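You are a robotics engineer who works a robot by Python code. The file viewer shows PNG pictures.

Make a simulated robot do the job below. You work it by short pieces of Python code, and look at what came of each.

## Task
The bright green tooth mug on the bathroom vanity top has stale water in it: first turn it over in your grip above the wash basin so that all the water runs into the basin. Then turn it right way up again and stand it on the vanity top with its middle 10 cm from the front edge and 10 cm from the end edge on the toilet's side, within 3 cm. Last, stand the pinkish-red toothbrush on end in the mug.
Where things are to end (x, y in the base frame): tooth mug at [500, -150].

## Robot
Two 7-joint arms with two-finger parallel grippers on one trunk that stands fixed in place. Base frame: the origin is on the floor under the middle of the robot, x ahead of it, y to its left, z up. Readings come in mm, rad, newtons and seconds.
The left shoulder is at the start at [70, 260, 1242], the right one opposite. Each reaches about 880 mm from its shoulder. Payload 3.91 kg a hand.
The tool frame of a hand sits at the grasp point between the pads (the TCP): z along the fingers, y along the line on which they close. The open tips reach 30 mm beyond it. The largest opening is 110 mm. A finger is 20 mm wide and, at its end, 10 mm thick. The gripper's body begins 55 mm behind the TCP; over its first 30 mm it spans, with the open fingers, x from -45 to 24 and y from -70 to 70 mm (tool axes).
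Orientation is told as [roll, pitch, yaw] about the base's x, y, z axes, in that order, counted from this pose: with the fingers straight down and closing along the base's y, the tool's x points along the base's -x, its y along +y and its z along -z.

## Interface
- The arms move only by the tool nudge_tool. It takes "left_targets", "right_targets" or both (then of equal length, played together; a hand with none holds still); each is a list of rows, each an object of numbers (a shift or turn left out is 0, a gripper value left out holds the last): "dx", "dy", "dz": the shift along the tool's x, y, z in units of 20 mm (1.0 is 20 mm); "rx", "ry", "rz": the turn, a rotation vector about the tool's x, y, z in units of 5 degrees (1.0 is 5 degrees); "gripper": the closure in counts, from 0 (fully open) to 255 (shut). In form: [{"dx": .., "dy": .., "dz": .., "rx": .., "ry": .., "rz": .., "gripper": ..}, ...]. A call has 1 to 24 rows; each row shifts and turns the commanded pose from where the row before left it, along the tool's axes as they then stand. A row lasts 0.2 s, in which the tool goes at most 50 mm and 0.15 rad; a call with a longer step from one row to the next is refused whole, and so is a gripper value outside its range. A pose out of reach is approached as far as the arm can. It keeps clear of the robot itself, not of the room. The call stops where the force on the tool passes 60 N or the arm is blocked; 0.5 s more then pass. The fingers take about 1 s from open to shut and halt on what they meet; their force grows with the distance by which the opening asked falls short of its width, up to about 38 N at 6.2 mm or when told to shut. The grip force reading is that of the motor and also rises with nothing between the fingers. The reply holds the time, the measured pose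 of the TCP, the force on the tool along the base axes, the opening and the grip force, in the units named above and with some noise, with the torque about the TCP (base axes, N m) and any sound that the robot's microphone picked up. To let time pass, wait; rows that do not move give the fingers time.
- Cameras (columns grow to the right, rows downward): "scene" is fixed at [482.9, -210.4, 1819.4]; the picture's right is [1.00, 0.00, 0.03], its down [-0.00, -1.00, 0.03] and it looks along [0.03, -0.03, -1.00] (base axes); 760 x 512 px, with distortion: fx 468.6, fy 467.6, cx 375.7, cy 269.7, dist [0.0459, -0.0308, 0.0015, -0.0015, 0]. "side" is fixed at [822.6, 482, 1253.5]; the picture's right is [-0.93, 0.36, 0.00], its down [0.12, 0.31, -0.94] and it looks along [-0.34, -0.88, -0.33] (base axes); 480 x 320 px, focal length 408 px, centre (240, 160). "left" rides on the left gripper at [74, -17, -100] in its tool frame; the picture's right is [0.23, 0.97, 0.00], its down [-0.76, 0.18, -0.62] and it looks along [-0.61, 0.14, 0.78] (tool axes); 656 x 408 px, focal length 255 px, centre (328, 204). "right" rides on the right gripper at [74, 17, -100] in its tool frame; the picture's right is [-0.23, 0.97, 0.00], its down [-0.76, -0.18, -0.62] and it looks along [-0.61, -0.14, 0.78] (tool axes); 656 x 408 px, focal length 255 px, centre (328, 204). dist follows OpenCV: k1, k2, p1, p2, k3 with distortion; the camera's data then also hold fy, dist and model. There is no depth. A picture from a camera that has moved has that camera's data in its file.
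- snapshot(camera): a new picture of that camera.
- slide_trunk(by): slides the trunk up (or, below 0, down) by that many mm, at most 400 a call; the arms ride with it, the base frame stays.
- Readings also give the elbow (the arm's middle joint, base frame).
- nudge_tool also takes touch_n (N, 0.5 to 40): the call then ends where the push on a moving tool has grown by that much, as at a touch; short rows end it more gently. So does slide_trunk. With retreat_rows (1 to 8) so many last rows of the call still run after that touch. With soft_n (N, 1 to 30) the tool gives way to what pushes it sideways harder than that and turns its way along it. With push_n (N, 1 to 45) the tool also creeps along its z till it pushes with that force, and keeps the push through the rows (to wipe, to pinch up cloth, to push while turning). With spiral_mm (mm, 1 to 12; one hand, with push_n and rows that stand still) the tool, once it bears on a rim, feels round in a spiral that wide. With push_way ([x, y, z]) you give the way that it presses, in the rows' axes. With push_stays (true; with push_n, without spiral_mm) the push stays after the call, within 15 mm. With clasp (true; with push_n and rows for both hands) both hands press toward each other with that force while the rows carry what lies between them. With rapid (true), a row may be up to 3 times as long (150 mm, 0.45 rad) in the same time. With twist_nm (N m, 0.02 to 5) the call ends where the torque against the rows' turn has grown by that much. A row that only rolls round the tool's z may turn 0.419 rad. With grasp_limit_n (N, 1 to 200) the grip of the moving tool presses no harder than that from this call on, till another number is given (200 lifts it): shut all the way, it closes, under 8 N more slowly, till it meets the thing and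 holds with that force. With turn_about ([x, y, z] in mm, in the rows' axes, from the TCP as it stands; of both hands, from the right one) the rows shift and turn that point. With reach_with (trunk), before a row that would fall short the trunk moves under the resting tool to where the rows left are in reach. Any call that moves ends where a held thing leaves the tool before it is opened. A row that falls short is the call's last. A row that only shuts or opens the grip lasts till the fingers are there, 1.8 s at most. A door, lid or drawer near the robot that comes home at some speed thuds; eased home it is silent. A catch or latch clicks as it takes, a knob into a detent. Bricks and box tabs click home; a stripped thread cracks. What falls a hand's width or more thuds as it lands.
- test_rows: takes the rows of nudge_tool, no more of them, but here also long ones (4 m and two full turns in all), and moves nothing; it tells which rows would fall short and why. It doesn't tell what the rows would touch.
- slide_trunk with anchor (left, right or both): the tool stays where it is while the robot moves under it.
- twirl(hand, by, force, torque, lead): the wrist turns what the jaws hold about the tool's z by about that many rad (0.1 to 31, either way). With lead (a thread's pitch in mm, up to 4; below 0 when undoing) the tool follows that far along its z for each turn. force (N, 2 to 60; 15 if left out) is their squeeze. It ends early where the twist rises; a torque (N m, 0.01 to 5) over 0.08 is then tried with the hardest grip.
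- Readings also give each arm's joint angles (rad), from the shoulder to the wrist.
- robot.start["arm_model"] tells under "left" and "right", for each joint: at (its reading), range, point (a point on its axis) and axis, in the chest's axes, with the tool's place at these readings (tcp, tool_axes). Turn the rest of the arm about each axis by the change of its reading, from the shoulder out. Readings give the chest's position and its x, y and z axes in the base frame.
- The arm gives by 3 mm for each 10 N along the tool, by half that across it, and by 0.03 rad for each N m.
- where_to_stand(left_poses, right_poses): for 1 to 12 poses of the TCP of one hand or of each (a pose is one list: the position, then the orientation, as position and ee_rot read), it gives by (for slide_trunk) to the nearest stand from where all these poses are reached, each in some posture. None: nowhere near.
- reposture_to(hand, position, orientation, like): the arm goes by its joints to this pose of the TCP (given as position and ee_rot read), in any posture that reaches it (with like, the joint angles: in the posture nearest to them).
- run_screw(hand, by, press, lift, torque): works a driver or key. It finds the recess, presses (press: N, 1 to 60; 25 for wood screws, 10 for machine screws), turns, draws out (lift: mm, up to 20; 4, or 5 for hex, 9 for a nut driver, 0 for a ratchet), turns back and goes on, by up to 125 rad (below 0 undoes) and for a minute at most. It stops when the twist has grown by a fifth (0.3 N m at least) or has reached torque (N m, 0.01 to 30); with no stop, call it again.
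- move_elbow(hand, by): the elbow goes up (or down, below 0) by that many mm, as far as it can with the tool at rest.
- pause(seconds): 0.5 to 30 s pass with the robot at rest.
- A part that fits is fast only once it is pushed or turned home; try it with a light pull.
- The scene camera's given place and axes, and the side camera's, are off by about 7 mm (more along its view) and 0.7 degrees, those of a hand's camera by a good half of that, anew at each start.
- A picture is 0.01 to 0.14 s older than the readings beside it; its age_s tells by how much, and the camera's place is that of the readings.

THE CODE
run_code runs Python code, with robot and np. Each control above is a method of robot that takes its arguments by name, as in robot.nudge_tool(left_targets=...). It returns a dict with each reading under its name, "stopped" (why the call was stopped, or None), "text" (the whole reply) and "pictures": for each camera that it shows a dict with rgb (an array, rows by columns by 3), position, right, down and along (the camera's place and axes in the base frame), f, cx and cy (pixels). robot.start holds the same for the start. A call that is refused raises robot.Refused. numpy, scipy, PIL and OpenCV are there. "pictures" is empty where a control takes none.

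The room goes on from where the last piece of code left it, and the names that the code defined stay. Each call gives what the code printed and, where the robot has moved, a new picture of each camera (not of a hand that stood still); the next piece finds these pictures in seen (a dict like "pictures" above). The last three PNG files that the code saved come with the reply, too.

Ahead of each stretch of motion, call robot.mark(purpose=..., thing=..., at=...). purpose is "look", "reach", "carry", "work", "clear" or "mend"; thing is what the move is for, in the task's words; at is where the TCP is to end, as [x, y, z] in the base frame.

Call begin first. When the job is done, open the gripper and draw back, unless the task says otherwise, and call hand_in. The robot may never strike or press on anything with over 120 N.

Request:
begin()

```text
The code runs in /workdir/runs/start0.
time_s: 0.0
left_position: [530.1, 39.9, 1174.7]
left_ee_rot: [-0.001, 0.001, 0.0]
left_force: [0.8, -0.1, -0.8]
left_moment: [0.02, 0.0, -0.04]
left_finger_gap: 110.3
left_finger_force: 0.0
left_joint angles: [2.436, -0.086, -2.398, 1.571, -0.644, 0.86, -3.011]
left_elbow: [331.8, 208.5, 1514.2]
right_position: [477.7, -415.7, 1152.7]
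right_ee_rot: [0.0, -0.001, -0.001]
right_force: [-0.5, 0.5, 0.7]
right_moment: [-0.01, -0.04, 0.01]
right_finger_gap: 110.0
right_finger_force: 0.1
right_joint angles: [-0.583, 2.393, 0.567, 1.864, -1.168, 0.569, 2.449]
right_elbow: [251.8, -503.9, 1468.0]
trunk travel left (down, up): [-752.0, 188.0]
chest position: [0.2, 0.6, 1241.4]
chest axes: [[1.0, 0.0, -0.0002], [0.0, 1.0, 0.0002], [0.0002, -0.0002, 1.0]]
at 0 s; pictures: scene, right, left, side
```

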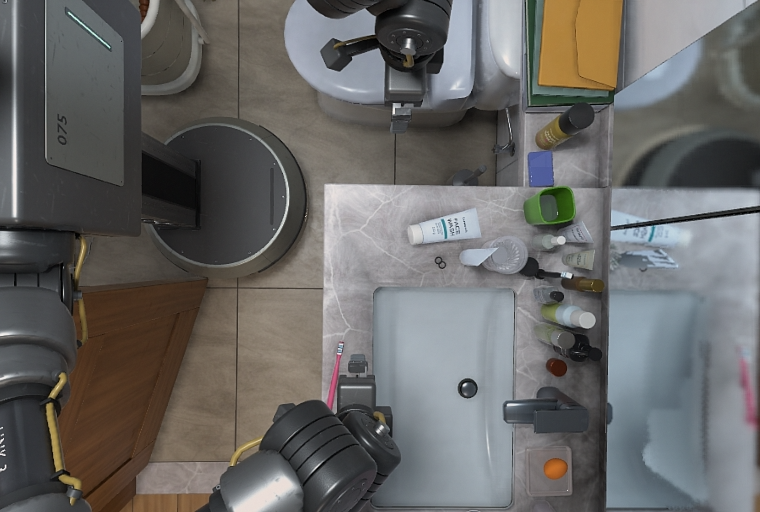

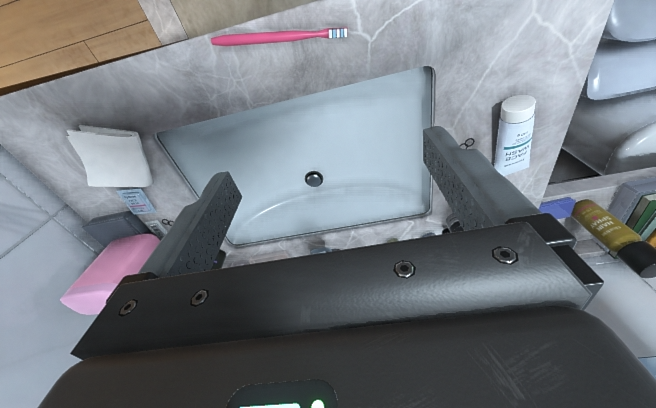

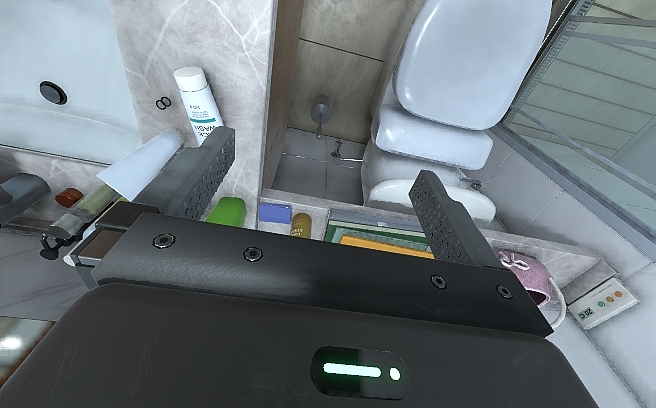

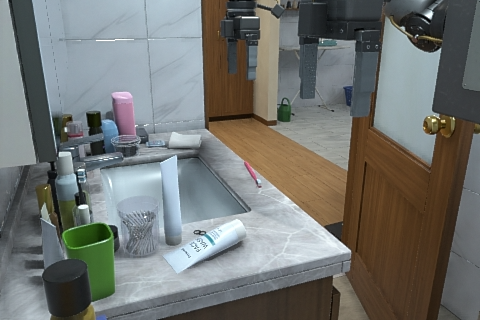

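```python
from PIL import Image
import cv2, os
S=robot.start
print(S.keys())
for k,p in S['pictures'].items():
    print(k,{a:(b if a!='rgb' else b.shape) for a,b in p.items()})
print(S['arm_model'])
def crop(p,box,sc,name):
    im=Image.fromarray(np.asarray(p['rgb']).astype(np.uint8)).crop(box)
    im=im.resize((im.width*sc,im.height*sc),Image.BICUBIC); im.save(name)
P=S['pictures']
crop(P['scene'],(440,140,640,340),5,'a.png')
crop(P['side'],(0,120,260,320),4,'b.png')
crop(P['scene'],(300,160,640,512),3,'c.png')
print(os.getcwd(), os.listdir('.'))
```

```text
dict_keys(['stopped', 'text', 'time_s', 'left_position', 'left_ee_rot', 'left_force', 'left_moment', 'left_finger_gap', 'left_finger_force', 'left_joint angles', 'left_elbow', 'right_position', 'right_ee_rot', 'right_force', 'right_moment', 'right_finger_gap', 'right_finger_force', 'right_joint angles', 'right_elbow', 'trunk travel left (down, up)', 'chest position', 'chest axes', 'pictures', 'arm_model'])
scene {'position': array([ 482.9, -210.4, 1819.4]), 'right': array([0.9995, 0.    , 0.0318]), 'down': array([-9.000e-04, -9.996e-01,  2.850e-02]), 'along': array([ 0.0318, -0.0285, -0.9991]), 'f': 468.6, 'cx': 375.7, 'cy': 269.7, 'fy': 467.6, 'dist': array([ 0.0459, -0.0308,  0.0015, -0.0015,  0.    ]), 'model': 'radial', 'age_s': 0.141, 'rgb': (512, 760, 3)}
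right {'position': array([ 404.2, -398.4, 1252.5]), 'right': array([ 2.274e-01,  9.738e-01, -4.000e-04]), 'down': array([ 0.7616, -0.1777,  0.6232]), 'along': array([ 0.6068, -0.142 , -0.7821]), 'f': 254.6, 'cx': 328.0, 'cy': 204.0, 'age_s': 0.136, 'rgb': (408, 656, 3)}
left {'position': array([ 457.3,   22.5, 1275.4]), 'right': array([-2.273e-01,  9.738e-01,  3.000e-04]), 'down': array([0.7609, 0.1774, 0.6242]), 'along': array([ 0.6077,  0.142 , -0.7813]), 'f': 254.6, 'cx': 328.0, 'cy': 204.0, 'age_s': 0.119, 'rgb': (408, 656, 3)}
side {'position': array([ 822.6,  482. , 1253.5]), 'right': array([-0.9331,  0.3596,  0.    ]), 'down': array([ 0.1183,  0.3071, -0.9443]), 'along': array([-0.3396, -0.8811, -0.3291]), 'f': 408.4, 'cx': 240.0, 'cy': 160.0, 'age_s': 0.124, 'rgb': (320, 480, 3)}
{'left': {'at': [2.43613, -0.08535, -2.39773, 1.57115, -0.64368, 0.8608, -3.00999], 'range': [[-1.15192, 2.96706], [-0.40143, 2.56563], [-2.56563, 2.56563], [0.03491, 2.51327], [-1.46608, 1.46608], [-2.00713, 2.00713], [-3.00197, 3.00197]], 'point': [[69.8, 188.0, 0.0], [69.8, 260.4, 0.0], [143.1, 250.7, 86.2], [330.4, 207.3, 270.9], [471.8, 48.0, 173.5], [530.0, 40.3, 123.0], [530.1, 40.3, 68.0]], 'axis': [[0.0, -1.0, 0.0002], [-0.7614, 0.0001, 0.6483], [-0.646, 0.0851, -0.7586], [0.5562, 0.7331, -0.3914], [-0.6461, 0.0853, -0.7584], [0.1312, 0.9914, -0.0002], [-0.0001, 0.0003, 1.0]], 'slides': [False, False, False, False, False, False, False], 'tcp': [530.1, 40.2, -67.0], 'tool_axes': [[-1.0, 0.0, -0.0001], [0.0, 1.0, -0.0003], [0.0001, -0.0003, -1.0]]}, 'right': {'at': [-0.58364, 2.39354, 0.56653, 1.86401, -1.16815, 0.56915, 2.44905], 'range': [[-1.15192, 2.96706], [-0.40143, 2.56563], [-2.56563, 2.56563], [0.03491, 2.51327], [-1.46608, 1.46608], [-2.00713, 2.00713], [-3.00197, 3.00197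]], 'point': [[69.8, -187.6, 0.1], [69.8, -259.9, 0.1], [115.6, -337.1, 69.6], [250.6, -505.1, 226.7], [444.8, -388.7, 166.8], [477.0, -415.4, 101.5], [477.0, -415.5, 46.5]], 'axis': [[0.0, -1.0, 0.0002], [-0.8346, 0.0001, 0.5509], [0.4038, -0.6802, 0.6119], [-0.1318, 0.6186, 0.7746], [0.6482, -0.5374, 0.5395], [0.6384, 0.7697, -0.0002], [0.0004, -0.0006, -1.0]], 'slides': [False, False, False, False, False, False, False], 'tcp': [477.1, -415.6, -88.5], 'tool_axes': [[-1.0, -0.0001, -0.0004], [-0.0001, 1.0, -0.0006], [0.0004, -0.0006, -1.0]]}}
/workdir/runs/start0 ['now.json', '.link', '.new', 'a.png', '.mark', 'c.png', '.shown', 'printed.txt', 'pics', 'b.png']
at 0 s; pictures: a.png, b.png, c.png
```

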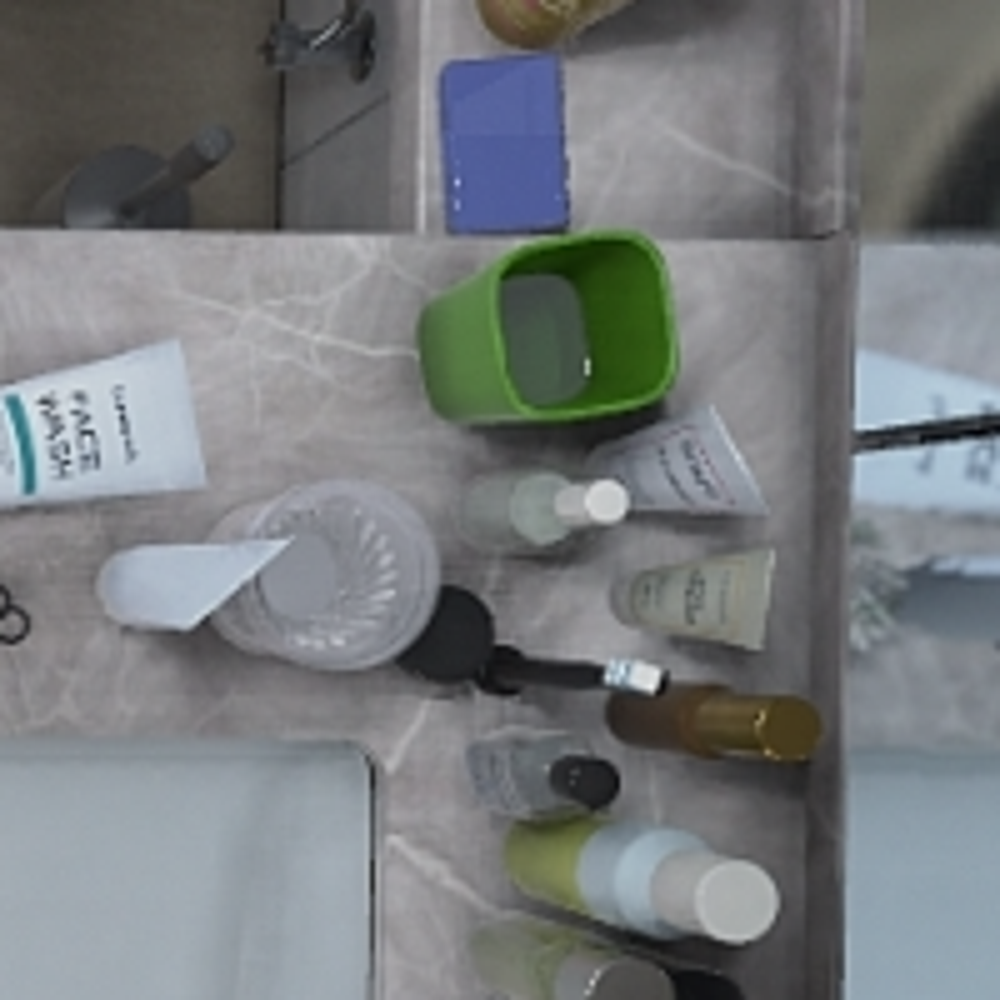

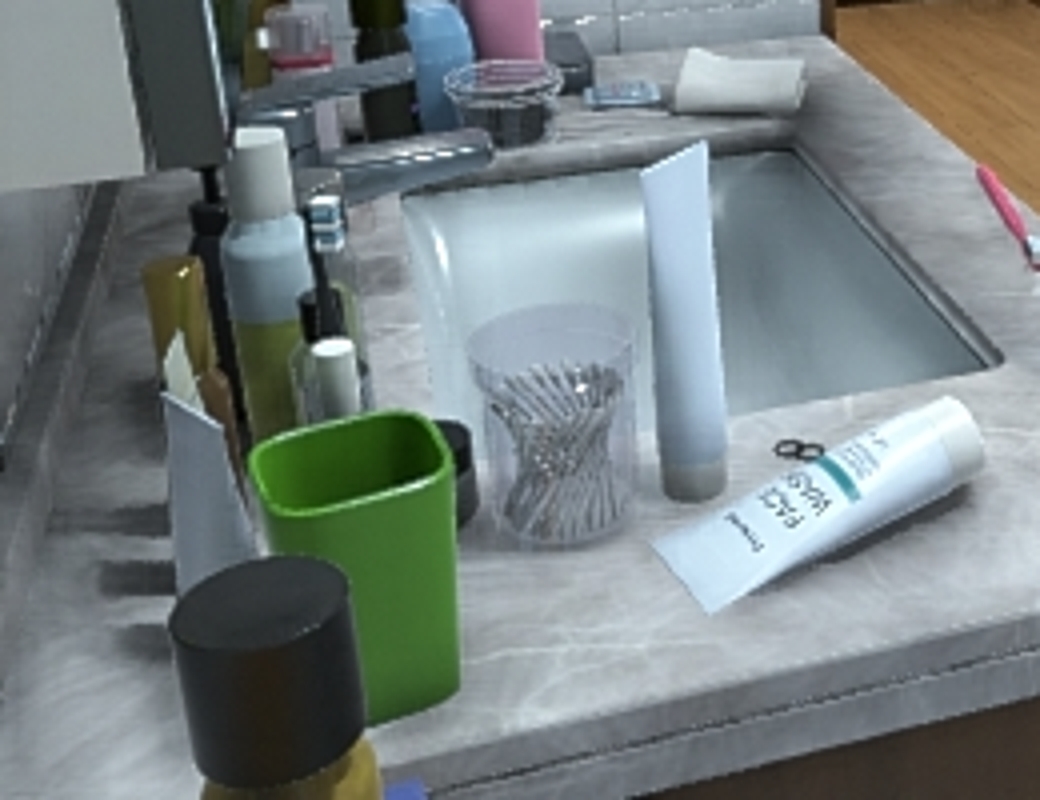

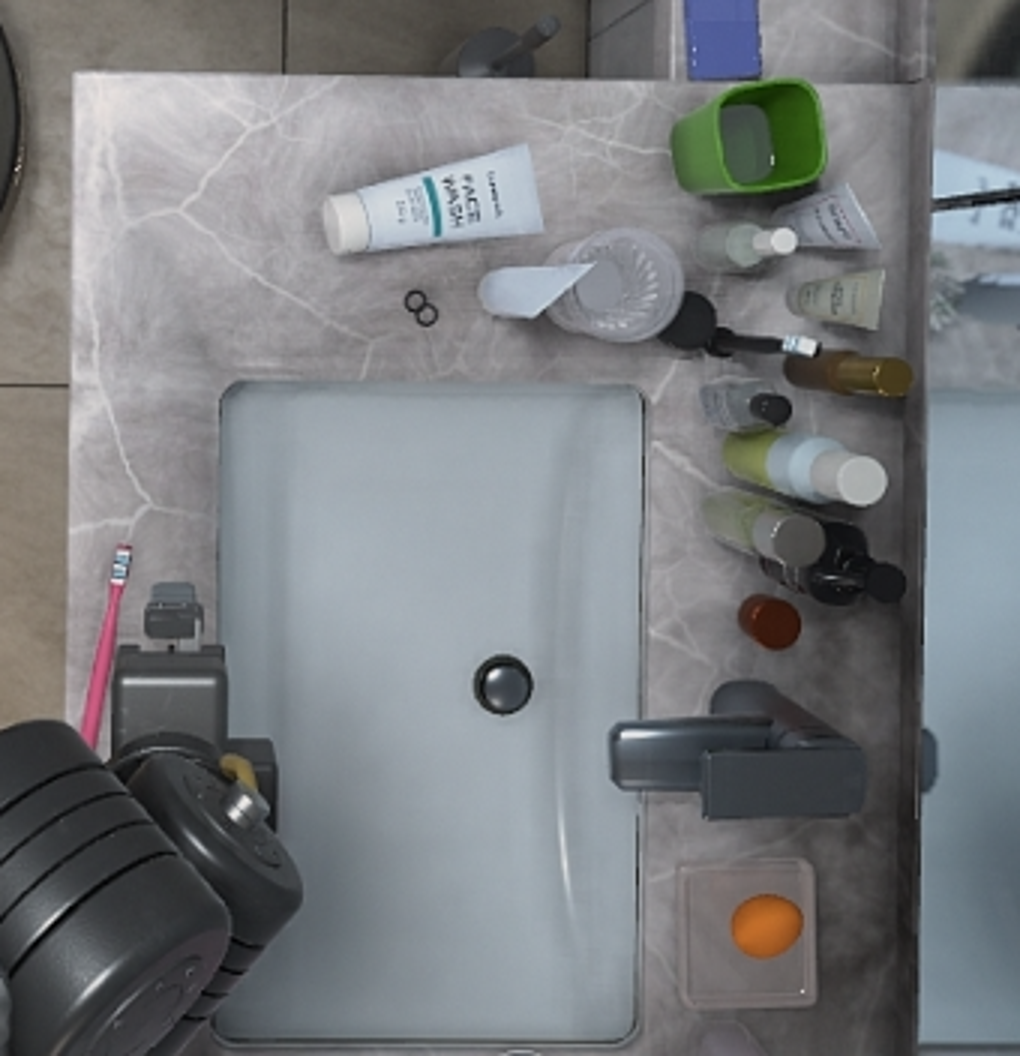

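```python
def ray(p,u,v):
    if 'dist' in p and p['dist'] is not None:
        K=np.array([[p['f'],0,p['cx']],[0,p.get('fy',p['f']),p['cy']],[0,0,1.]])
        x,y=cv2.undistortPoints(np.array([[[u,v]]],float),K,np.array(p['dist'],float))[0,0]
    else:
        x,y=(u-p['cx'])/p['f'],(v-p['cy'])/p['f']
    d=x*np.array(p['right'])+y*np.array(p['down'])+np.array(p['along'])
    return np.array(p['position'],float),d/np.linalg.norm(d)
def onz(p,u,v,z):
    o,d=ray(p,u,v); return o+d*(z-o[2])/d[2]
def tri(*obs):
    A=np.zeros((3,3));b=np.zeros(3);R=[]
    for p,u,v in obs:
        o,d=ray(p,u,v);M=np.eye(3)-np.outer(d,d);A+=M;b+=M@o;R.append((o,M))
    X=np.linalg.solve(A,b)
    return X.round(1),[round(float(np.linalg.norm(M@(X-o))),1) for o,M in R]
def proj(p,X):
    X=np.atleast_2d(np.array(X,float))-p['position']
    x=X@p['right']/(X@p['along']);y=X@p['down']/(X@p['along'])
    if 'dist' in p and p['dist'] is not None:
        k1,k2,p1,p2,k3=p['dist'];r2=x*x+y*y;k=1+k1*r2+k2*r2*r2+k3*r2**3
        x,y=x*k+2*p1*x*y+p2*(r2+2*x*x),y*k+p1*(r2+2*y*y)+2*p2*x*y
    return np.stack([p['cx']+p['f']*x,p['cy']+p.get('fy',p['f'])*y],1)
sc,sd,L,R=P['scene'],P['side'],P['left'],P['right']
print('corner',tri((sc,324.5,184),(sd,350,251)))
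print('rings',tri((sc,440.5,262.5),(sd,200,232.5),(L,163.5,103),(R,467,144)))
print('rings LR',tri((L,163.5,103),(R,467,144)))
print('drain',tri((sc,467.5,388),(L,53,93),(R,314,179)))
print('brush head',tri((sc,340.3,348),(R,338,33.5),(sd,258.5,182)))
print('mug rim centre',tri((sc,557,205),(sd,88,235.5)))
print('tube top1',tri((sc,498.5,248),(sd,160.5,163)), 'top2',tri((sc,478,266),(sd,176.5,155)))
print('spray top',tri((sc,580,117),(sd,65,272)))
for z in (840,850,860): print(z,onz(sc,324.5,184,z),onz(sc,323,400,z),onz(sc,606,187,z))
crop(L,(0,0,328,300),3,'a.png')
crop(R,(180,0,400,100),5,'b.png')
crop(sc,(480,0,760,260),4,'c.png')
```

```text
corner (array([403.8, -58.2, 847.9]), [5.8, 5.8])
rings (array([ 643.7, -214.5,  851. ]), [9.8, 4.8, 6.4, 2.8])
rings LR (array([ 645.6, -209.8,  846.4]), [0.4, 0.4])
drain (array([ 742.6, -520.6,  699.5]), [8.1, 2.7, 5.9])
brush head (array([ 438.2, -394.9,  862. ]), [4.2, 1.5, 3.6])
mug rim centre (array([ 845.8, -113. ,  943.1]), [5.4, 5.4])
tube top1 (array([ 715.4, -194.7, 1015.7]), [5.0, 5.0]) top2 (array([ 680.1, -225.6, 1016.3]), [5.0, 5.0])
spray top (array([869.6,  38.8, 981.5]), [4.3, 4.3])
840 [408.08947797 -60.30730506 840.        ] [ 403.97623446 -511.20475496  840.        ] [997.68337472 -64.50505936 840.        ]
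850 [408.85331831 -61.83980143 850.        ] [ 404.78207237 -508.13343829  850.        ] [992.42726512 -65.99469526 850.        ]
860 [409.61715864 -63.37229781 860.        ] [ 405.58791029 -505.06212161  860.        ] [987.17115551 -67.48433117 860.        ]
at 0 s; pictures: a.png, b.png, c.png
```

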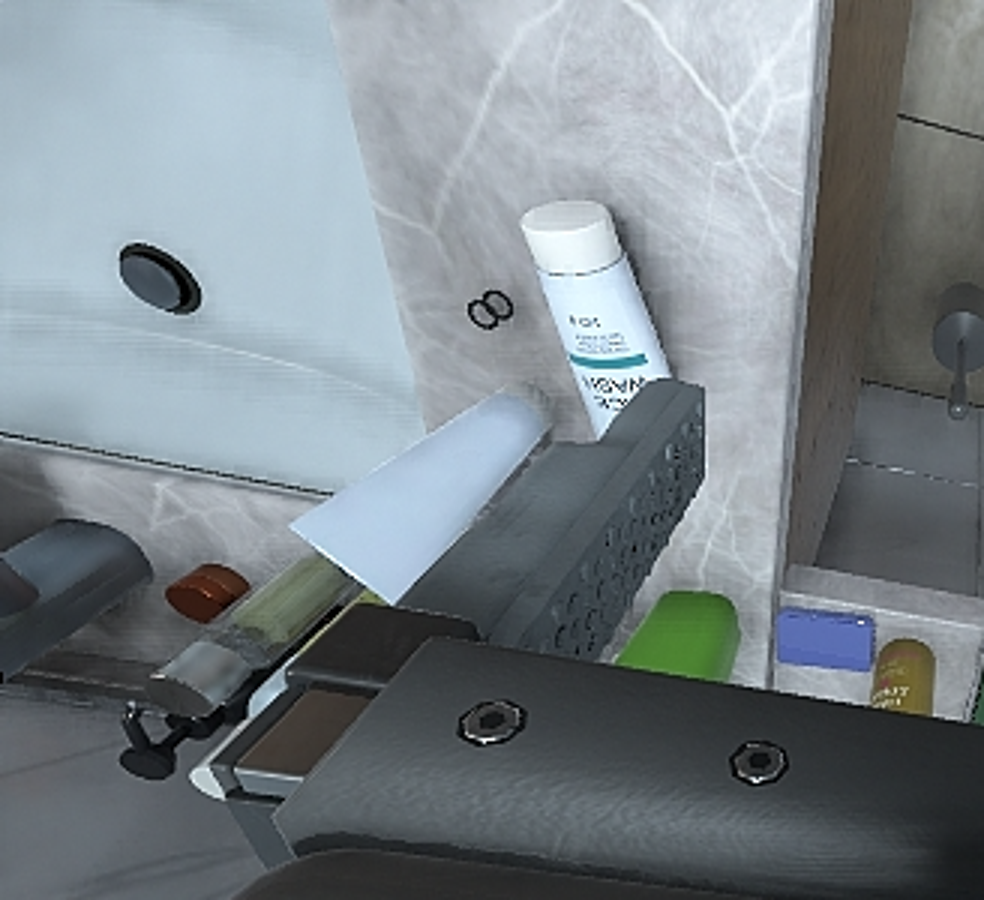

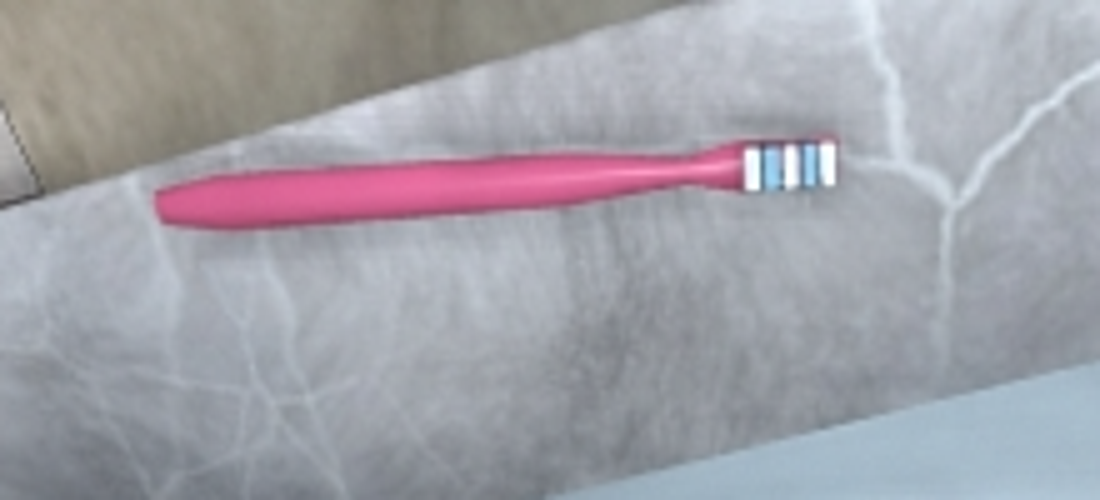

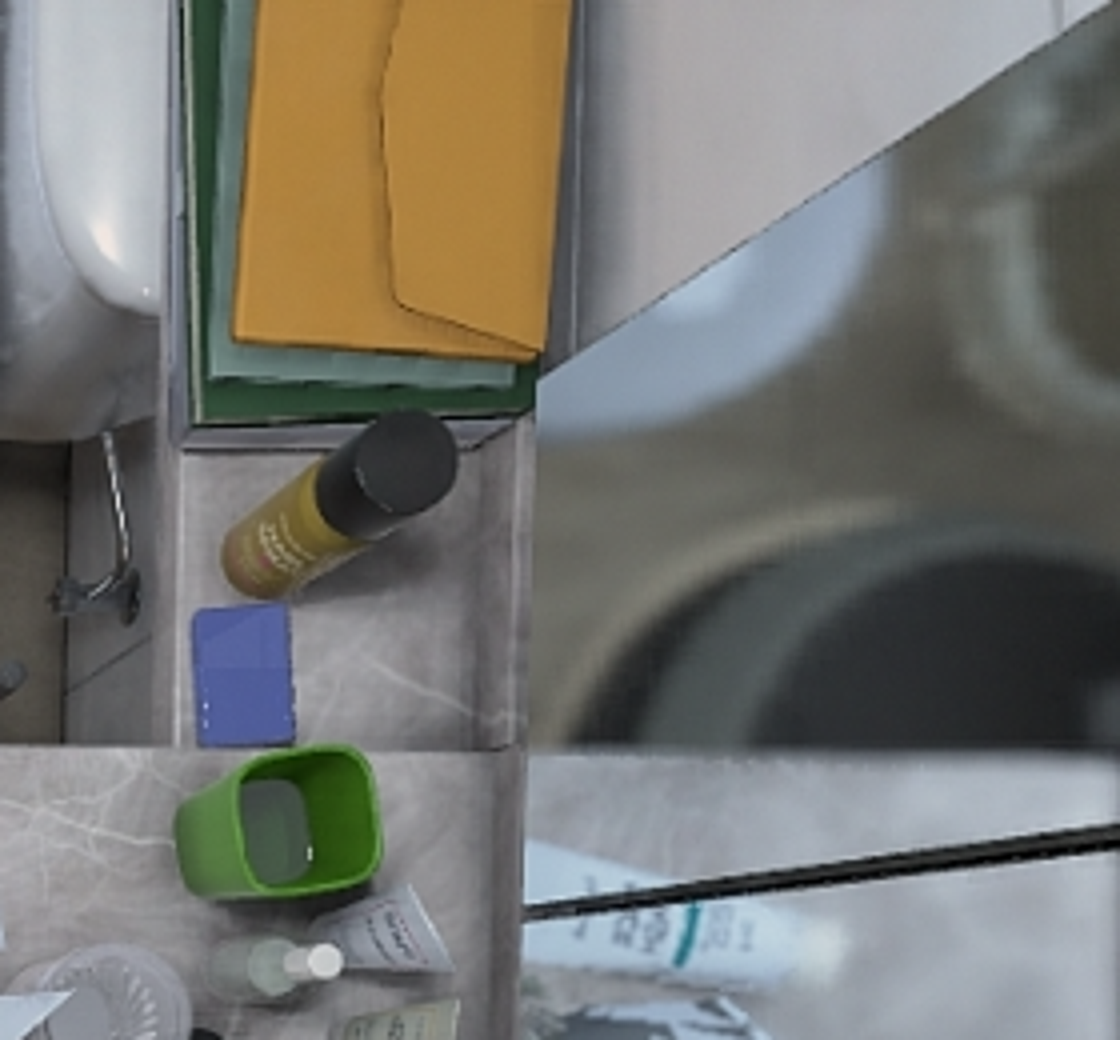

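```python
def avg(cam,n=6):
    ps=[robot.snapshot(camera=cam)['pictures'][cam] for i in range(n)]
    p=dict(ps[-1]); p['rgb']=np.mean([q['rgb'].astype(float) for q in ps],0).round().astype(np.uint8)
    for k in ('position','right','down','along'): p[k]=np.mean([q[k] for q in ps],0)
    return p
sc,sd,L,R=[avg(c) for c in ('scene','side','left','right')]
print(L['position'],R['position'],L['along'],R['along'])
crop(sd,(200,0,460,130),5,'a.png')
crop(sc,(300,0,470,145),7,'b.png')
crop(sc,(200,330,420,512),5,'c.png')
```

```text
[ 457.3   22.5 1275.4] [ 404.2 -398.4 1252.5] [ 0.6077  0.142  -0.7813] [ 0.6068 -0.142  -0.7821]
at 0 s; pictures: a.png, b.png, c.png
```

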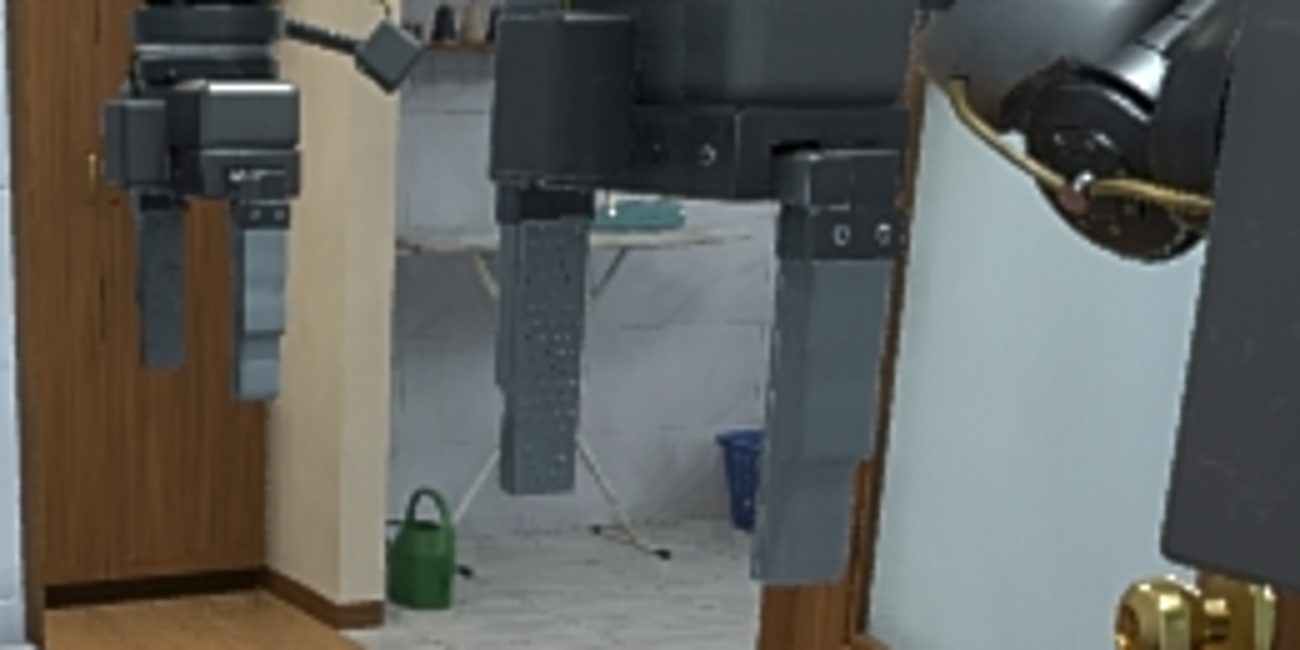

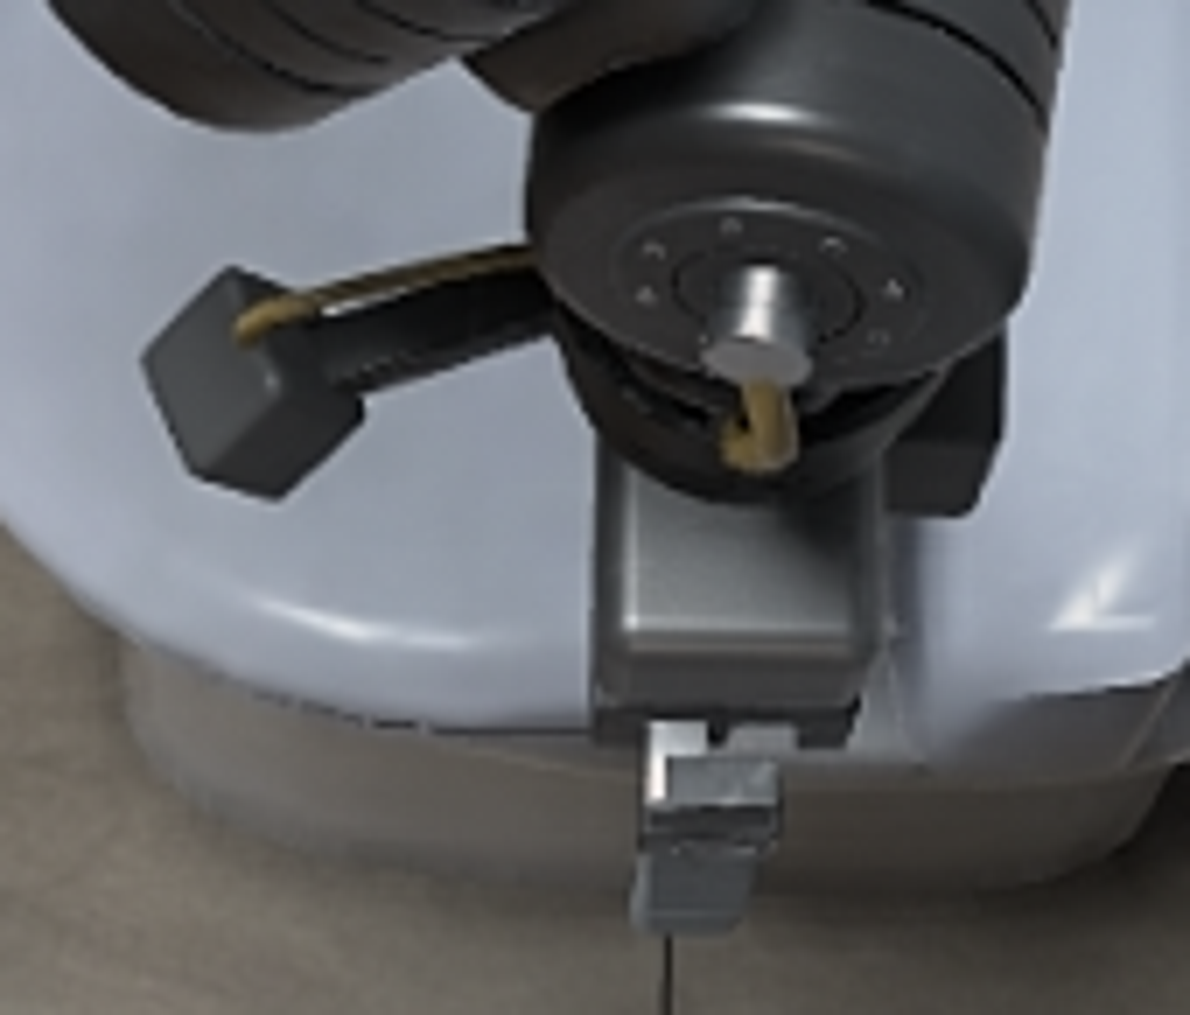

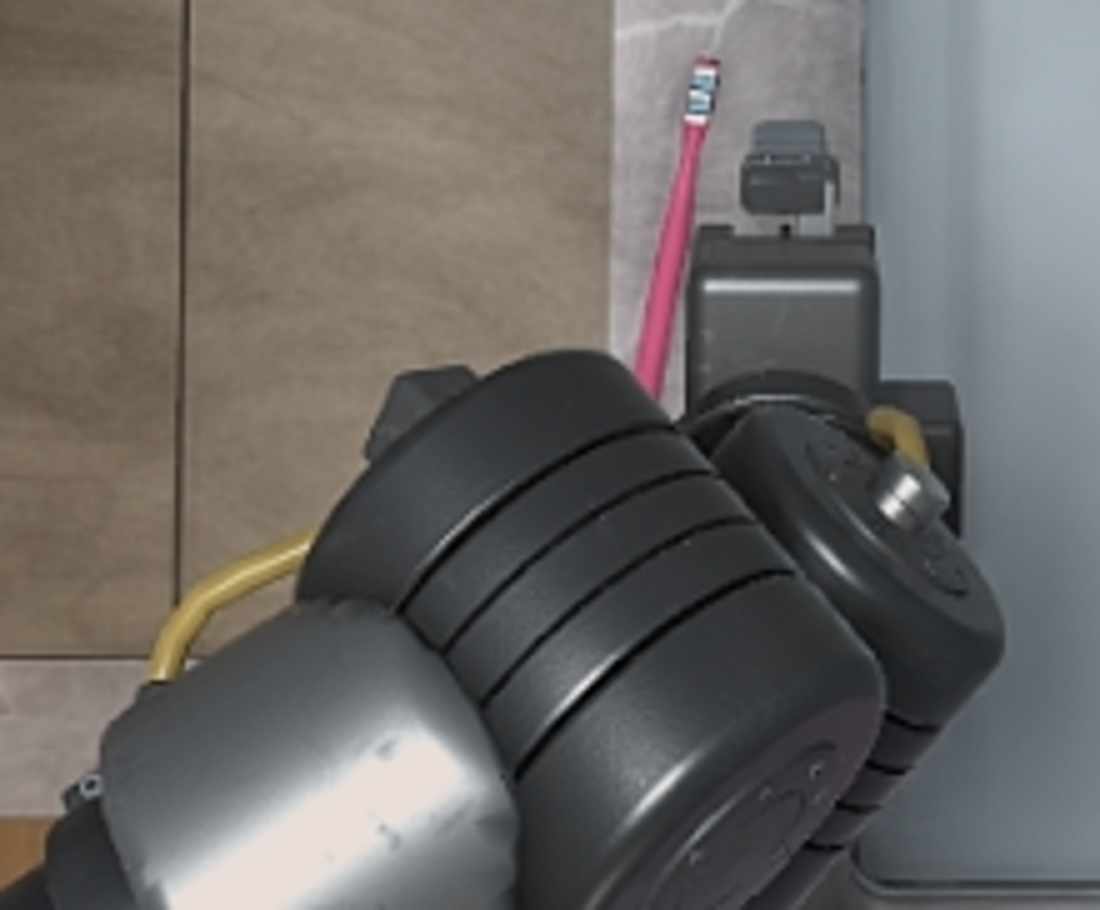

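```python
crop(sd,(20,140,200,320),6,'a.png')
crop(sc,(450,175,610,305),7,'b.png')
crop(R,(330,0,656,260),4,'c.png')
```

```text
at 0 s; pictures: a.png, b.png, c.png
```

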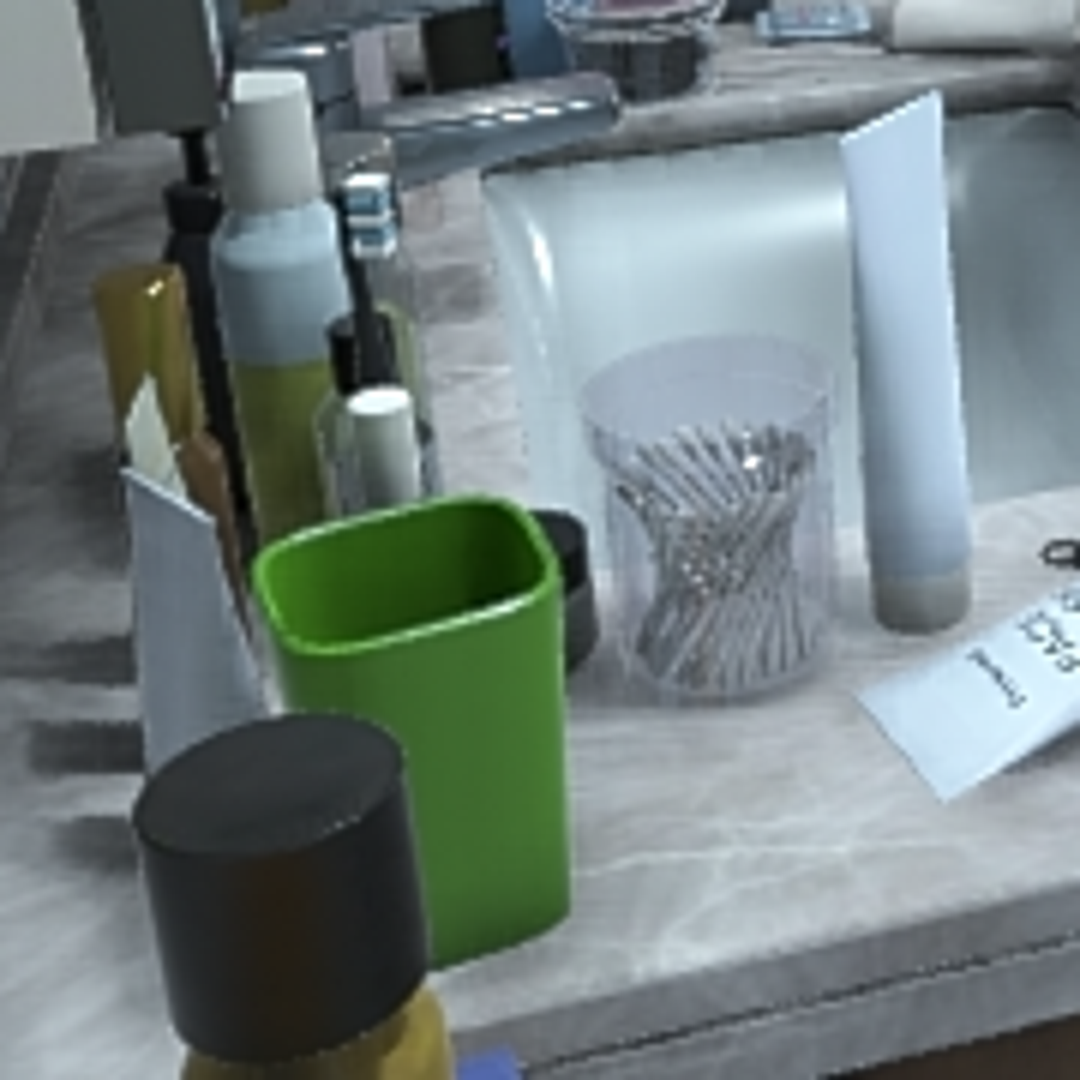

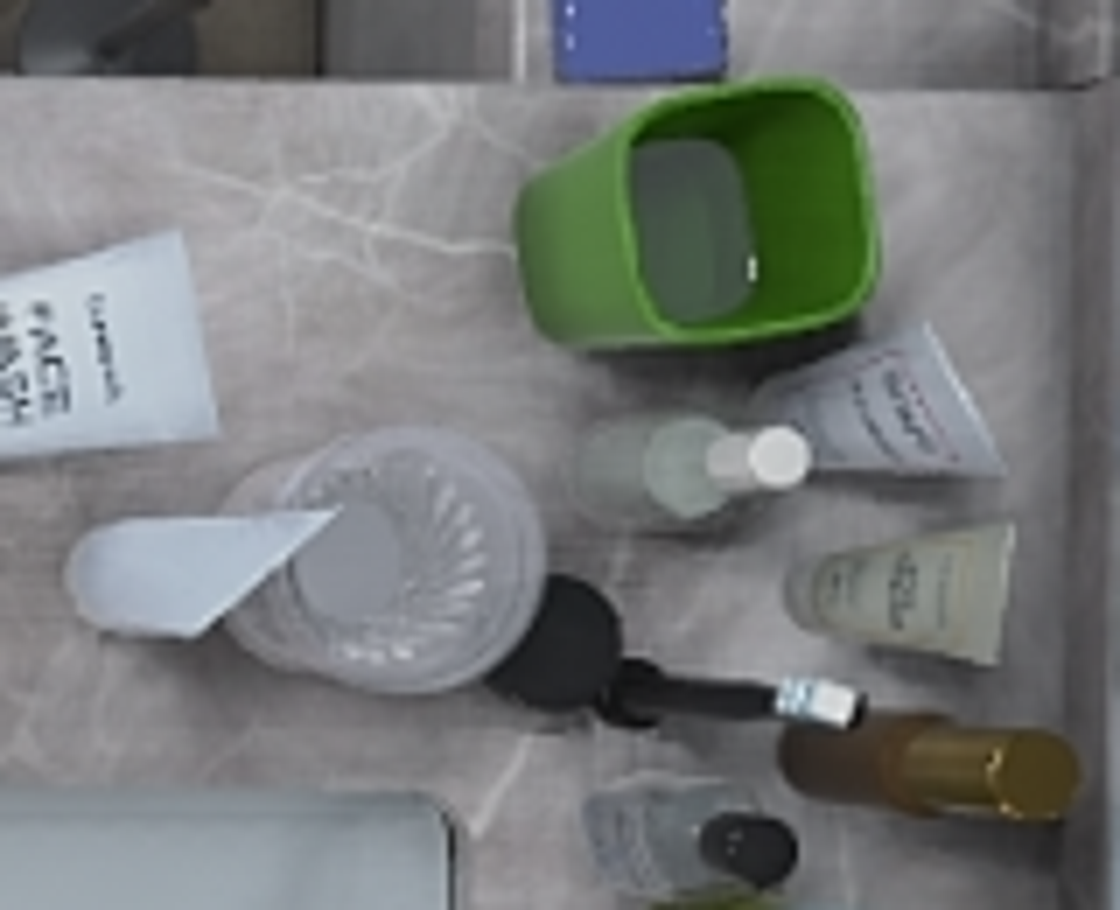

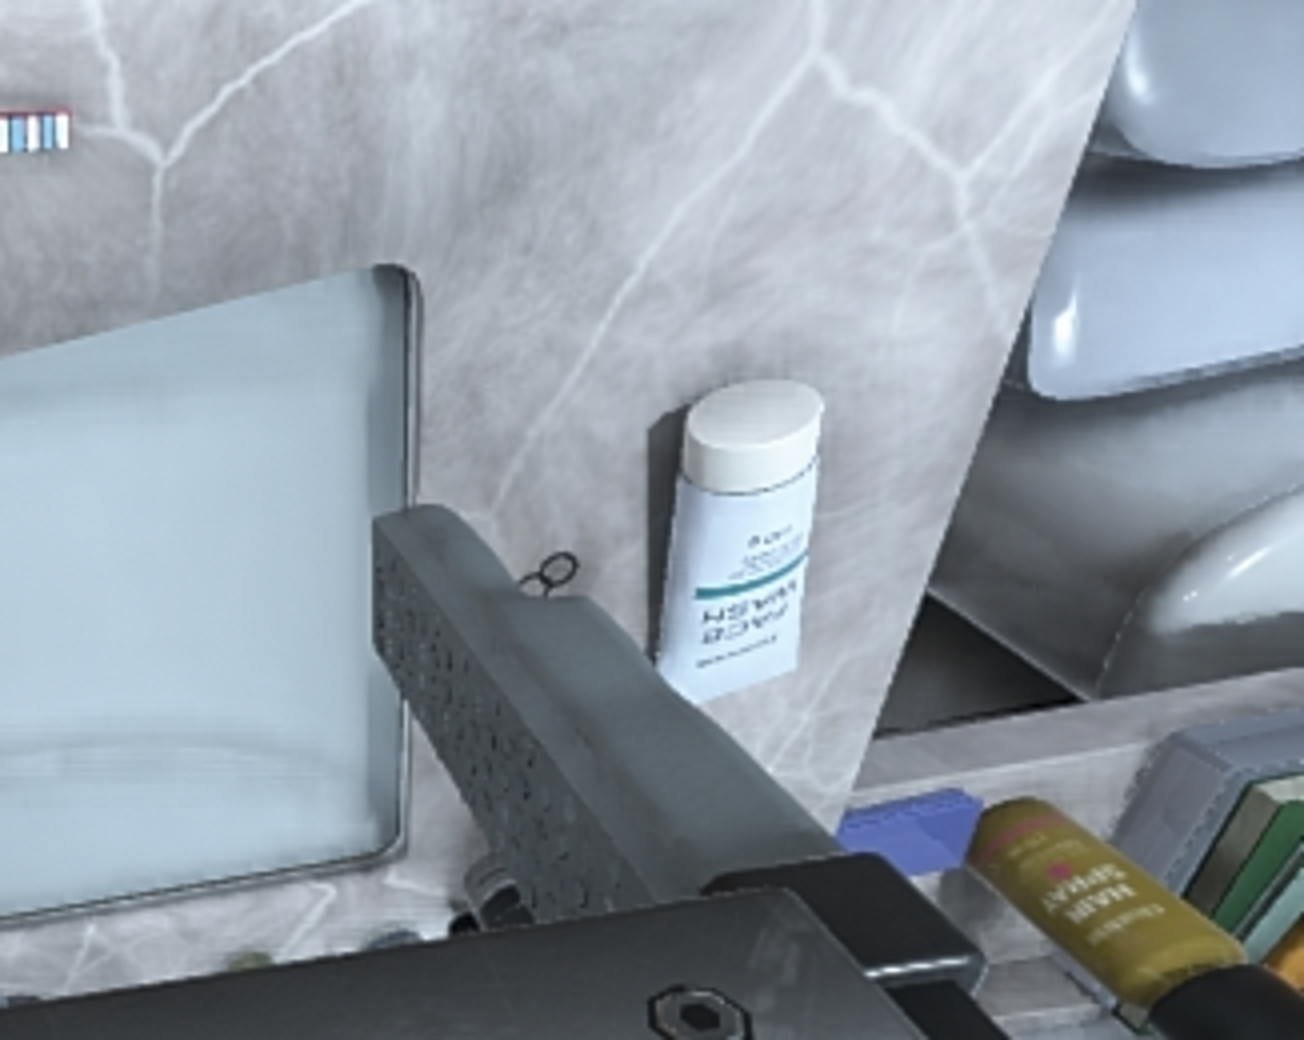

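```python
crop(sd,(150,140,370,300),5,'a.png')
crop(sc,(310,170,530,370),5,'b.png')
crop(L,(80,0,300,230),5,'c.png')
```

```text
at 0 s; pictures: a.png, b.png, c.png
```

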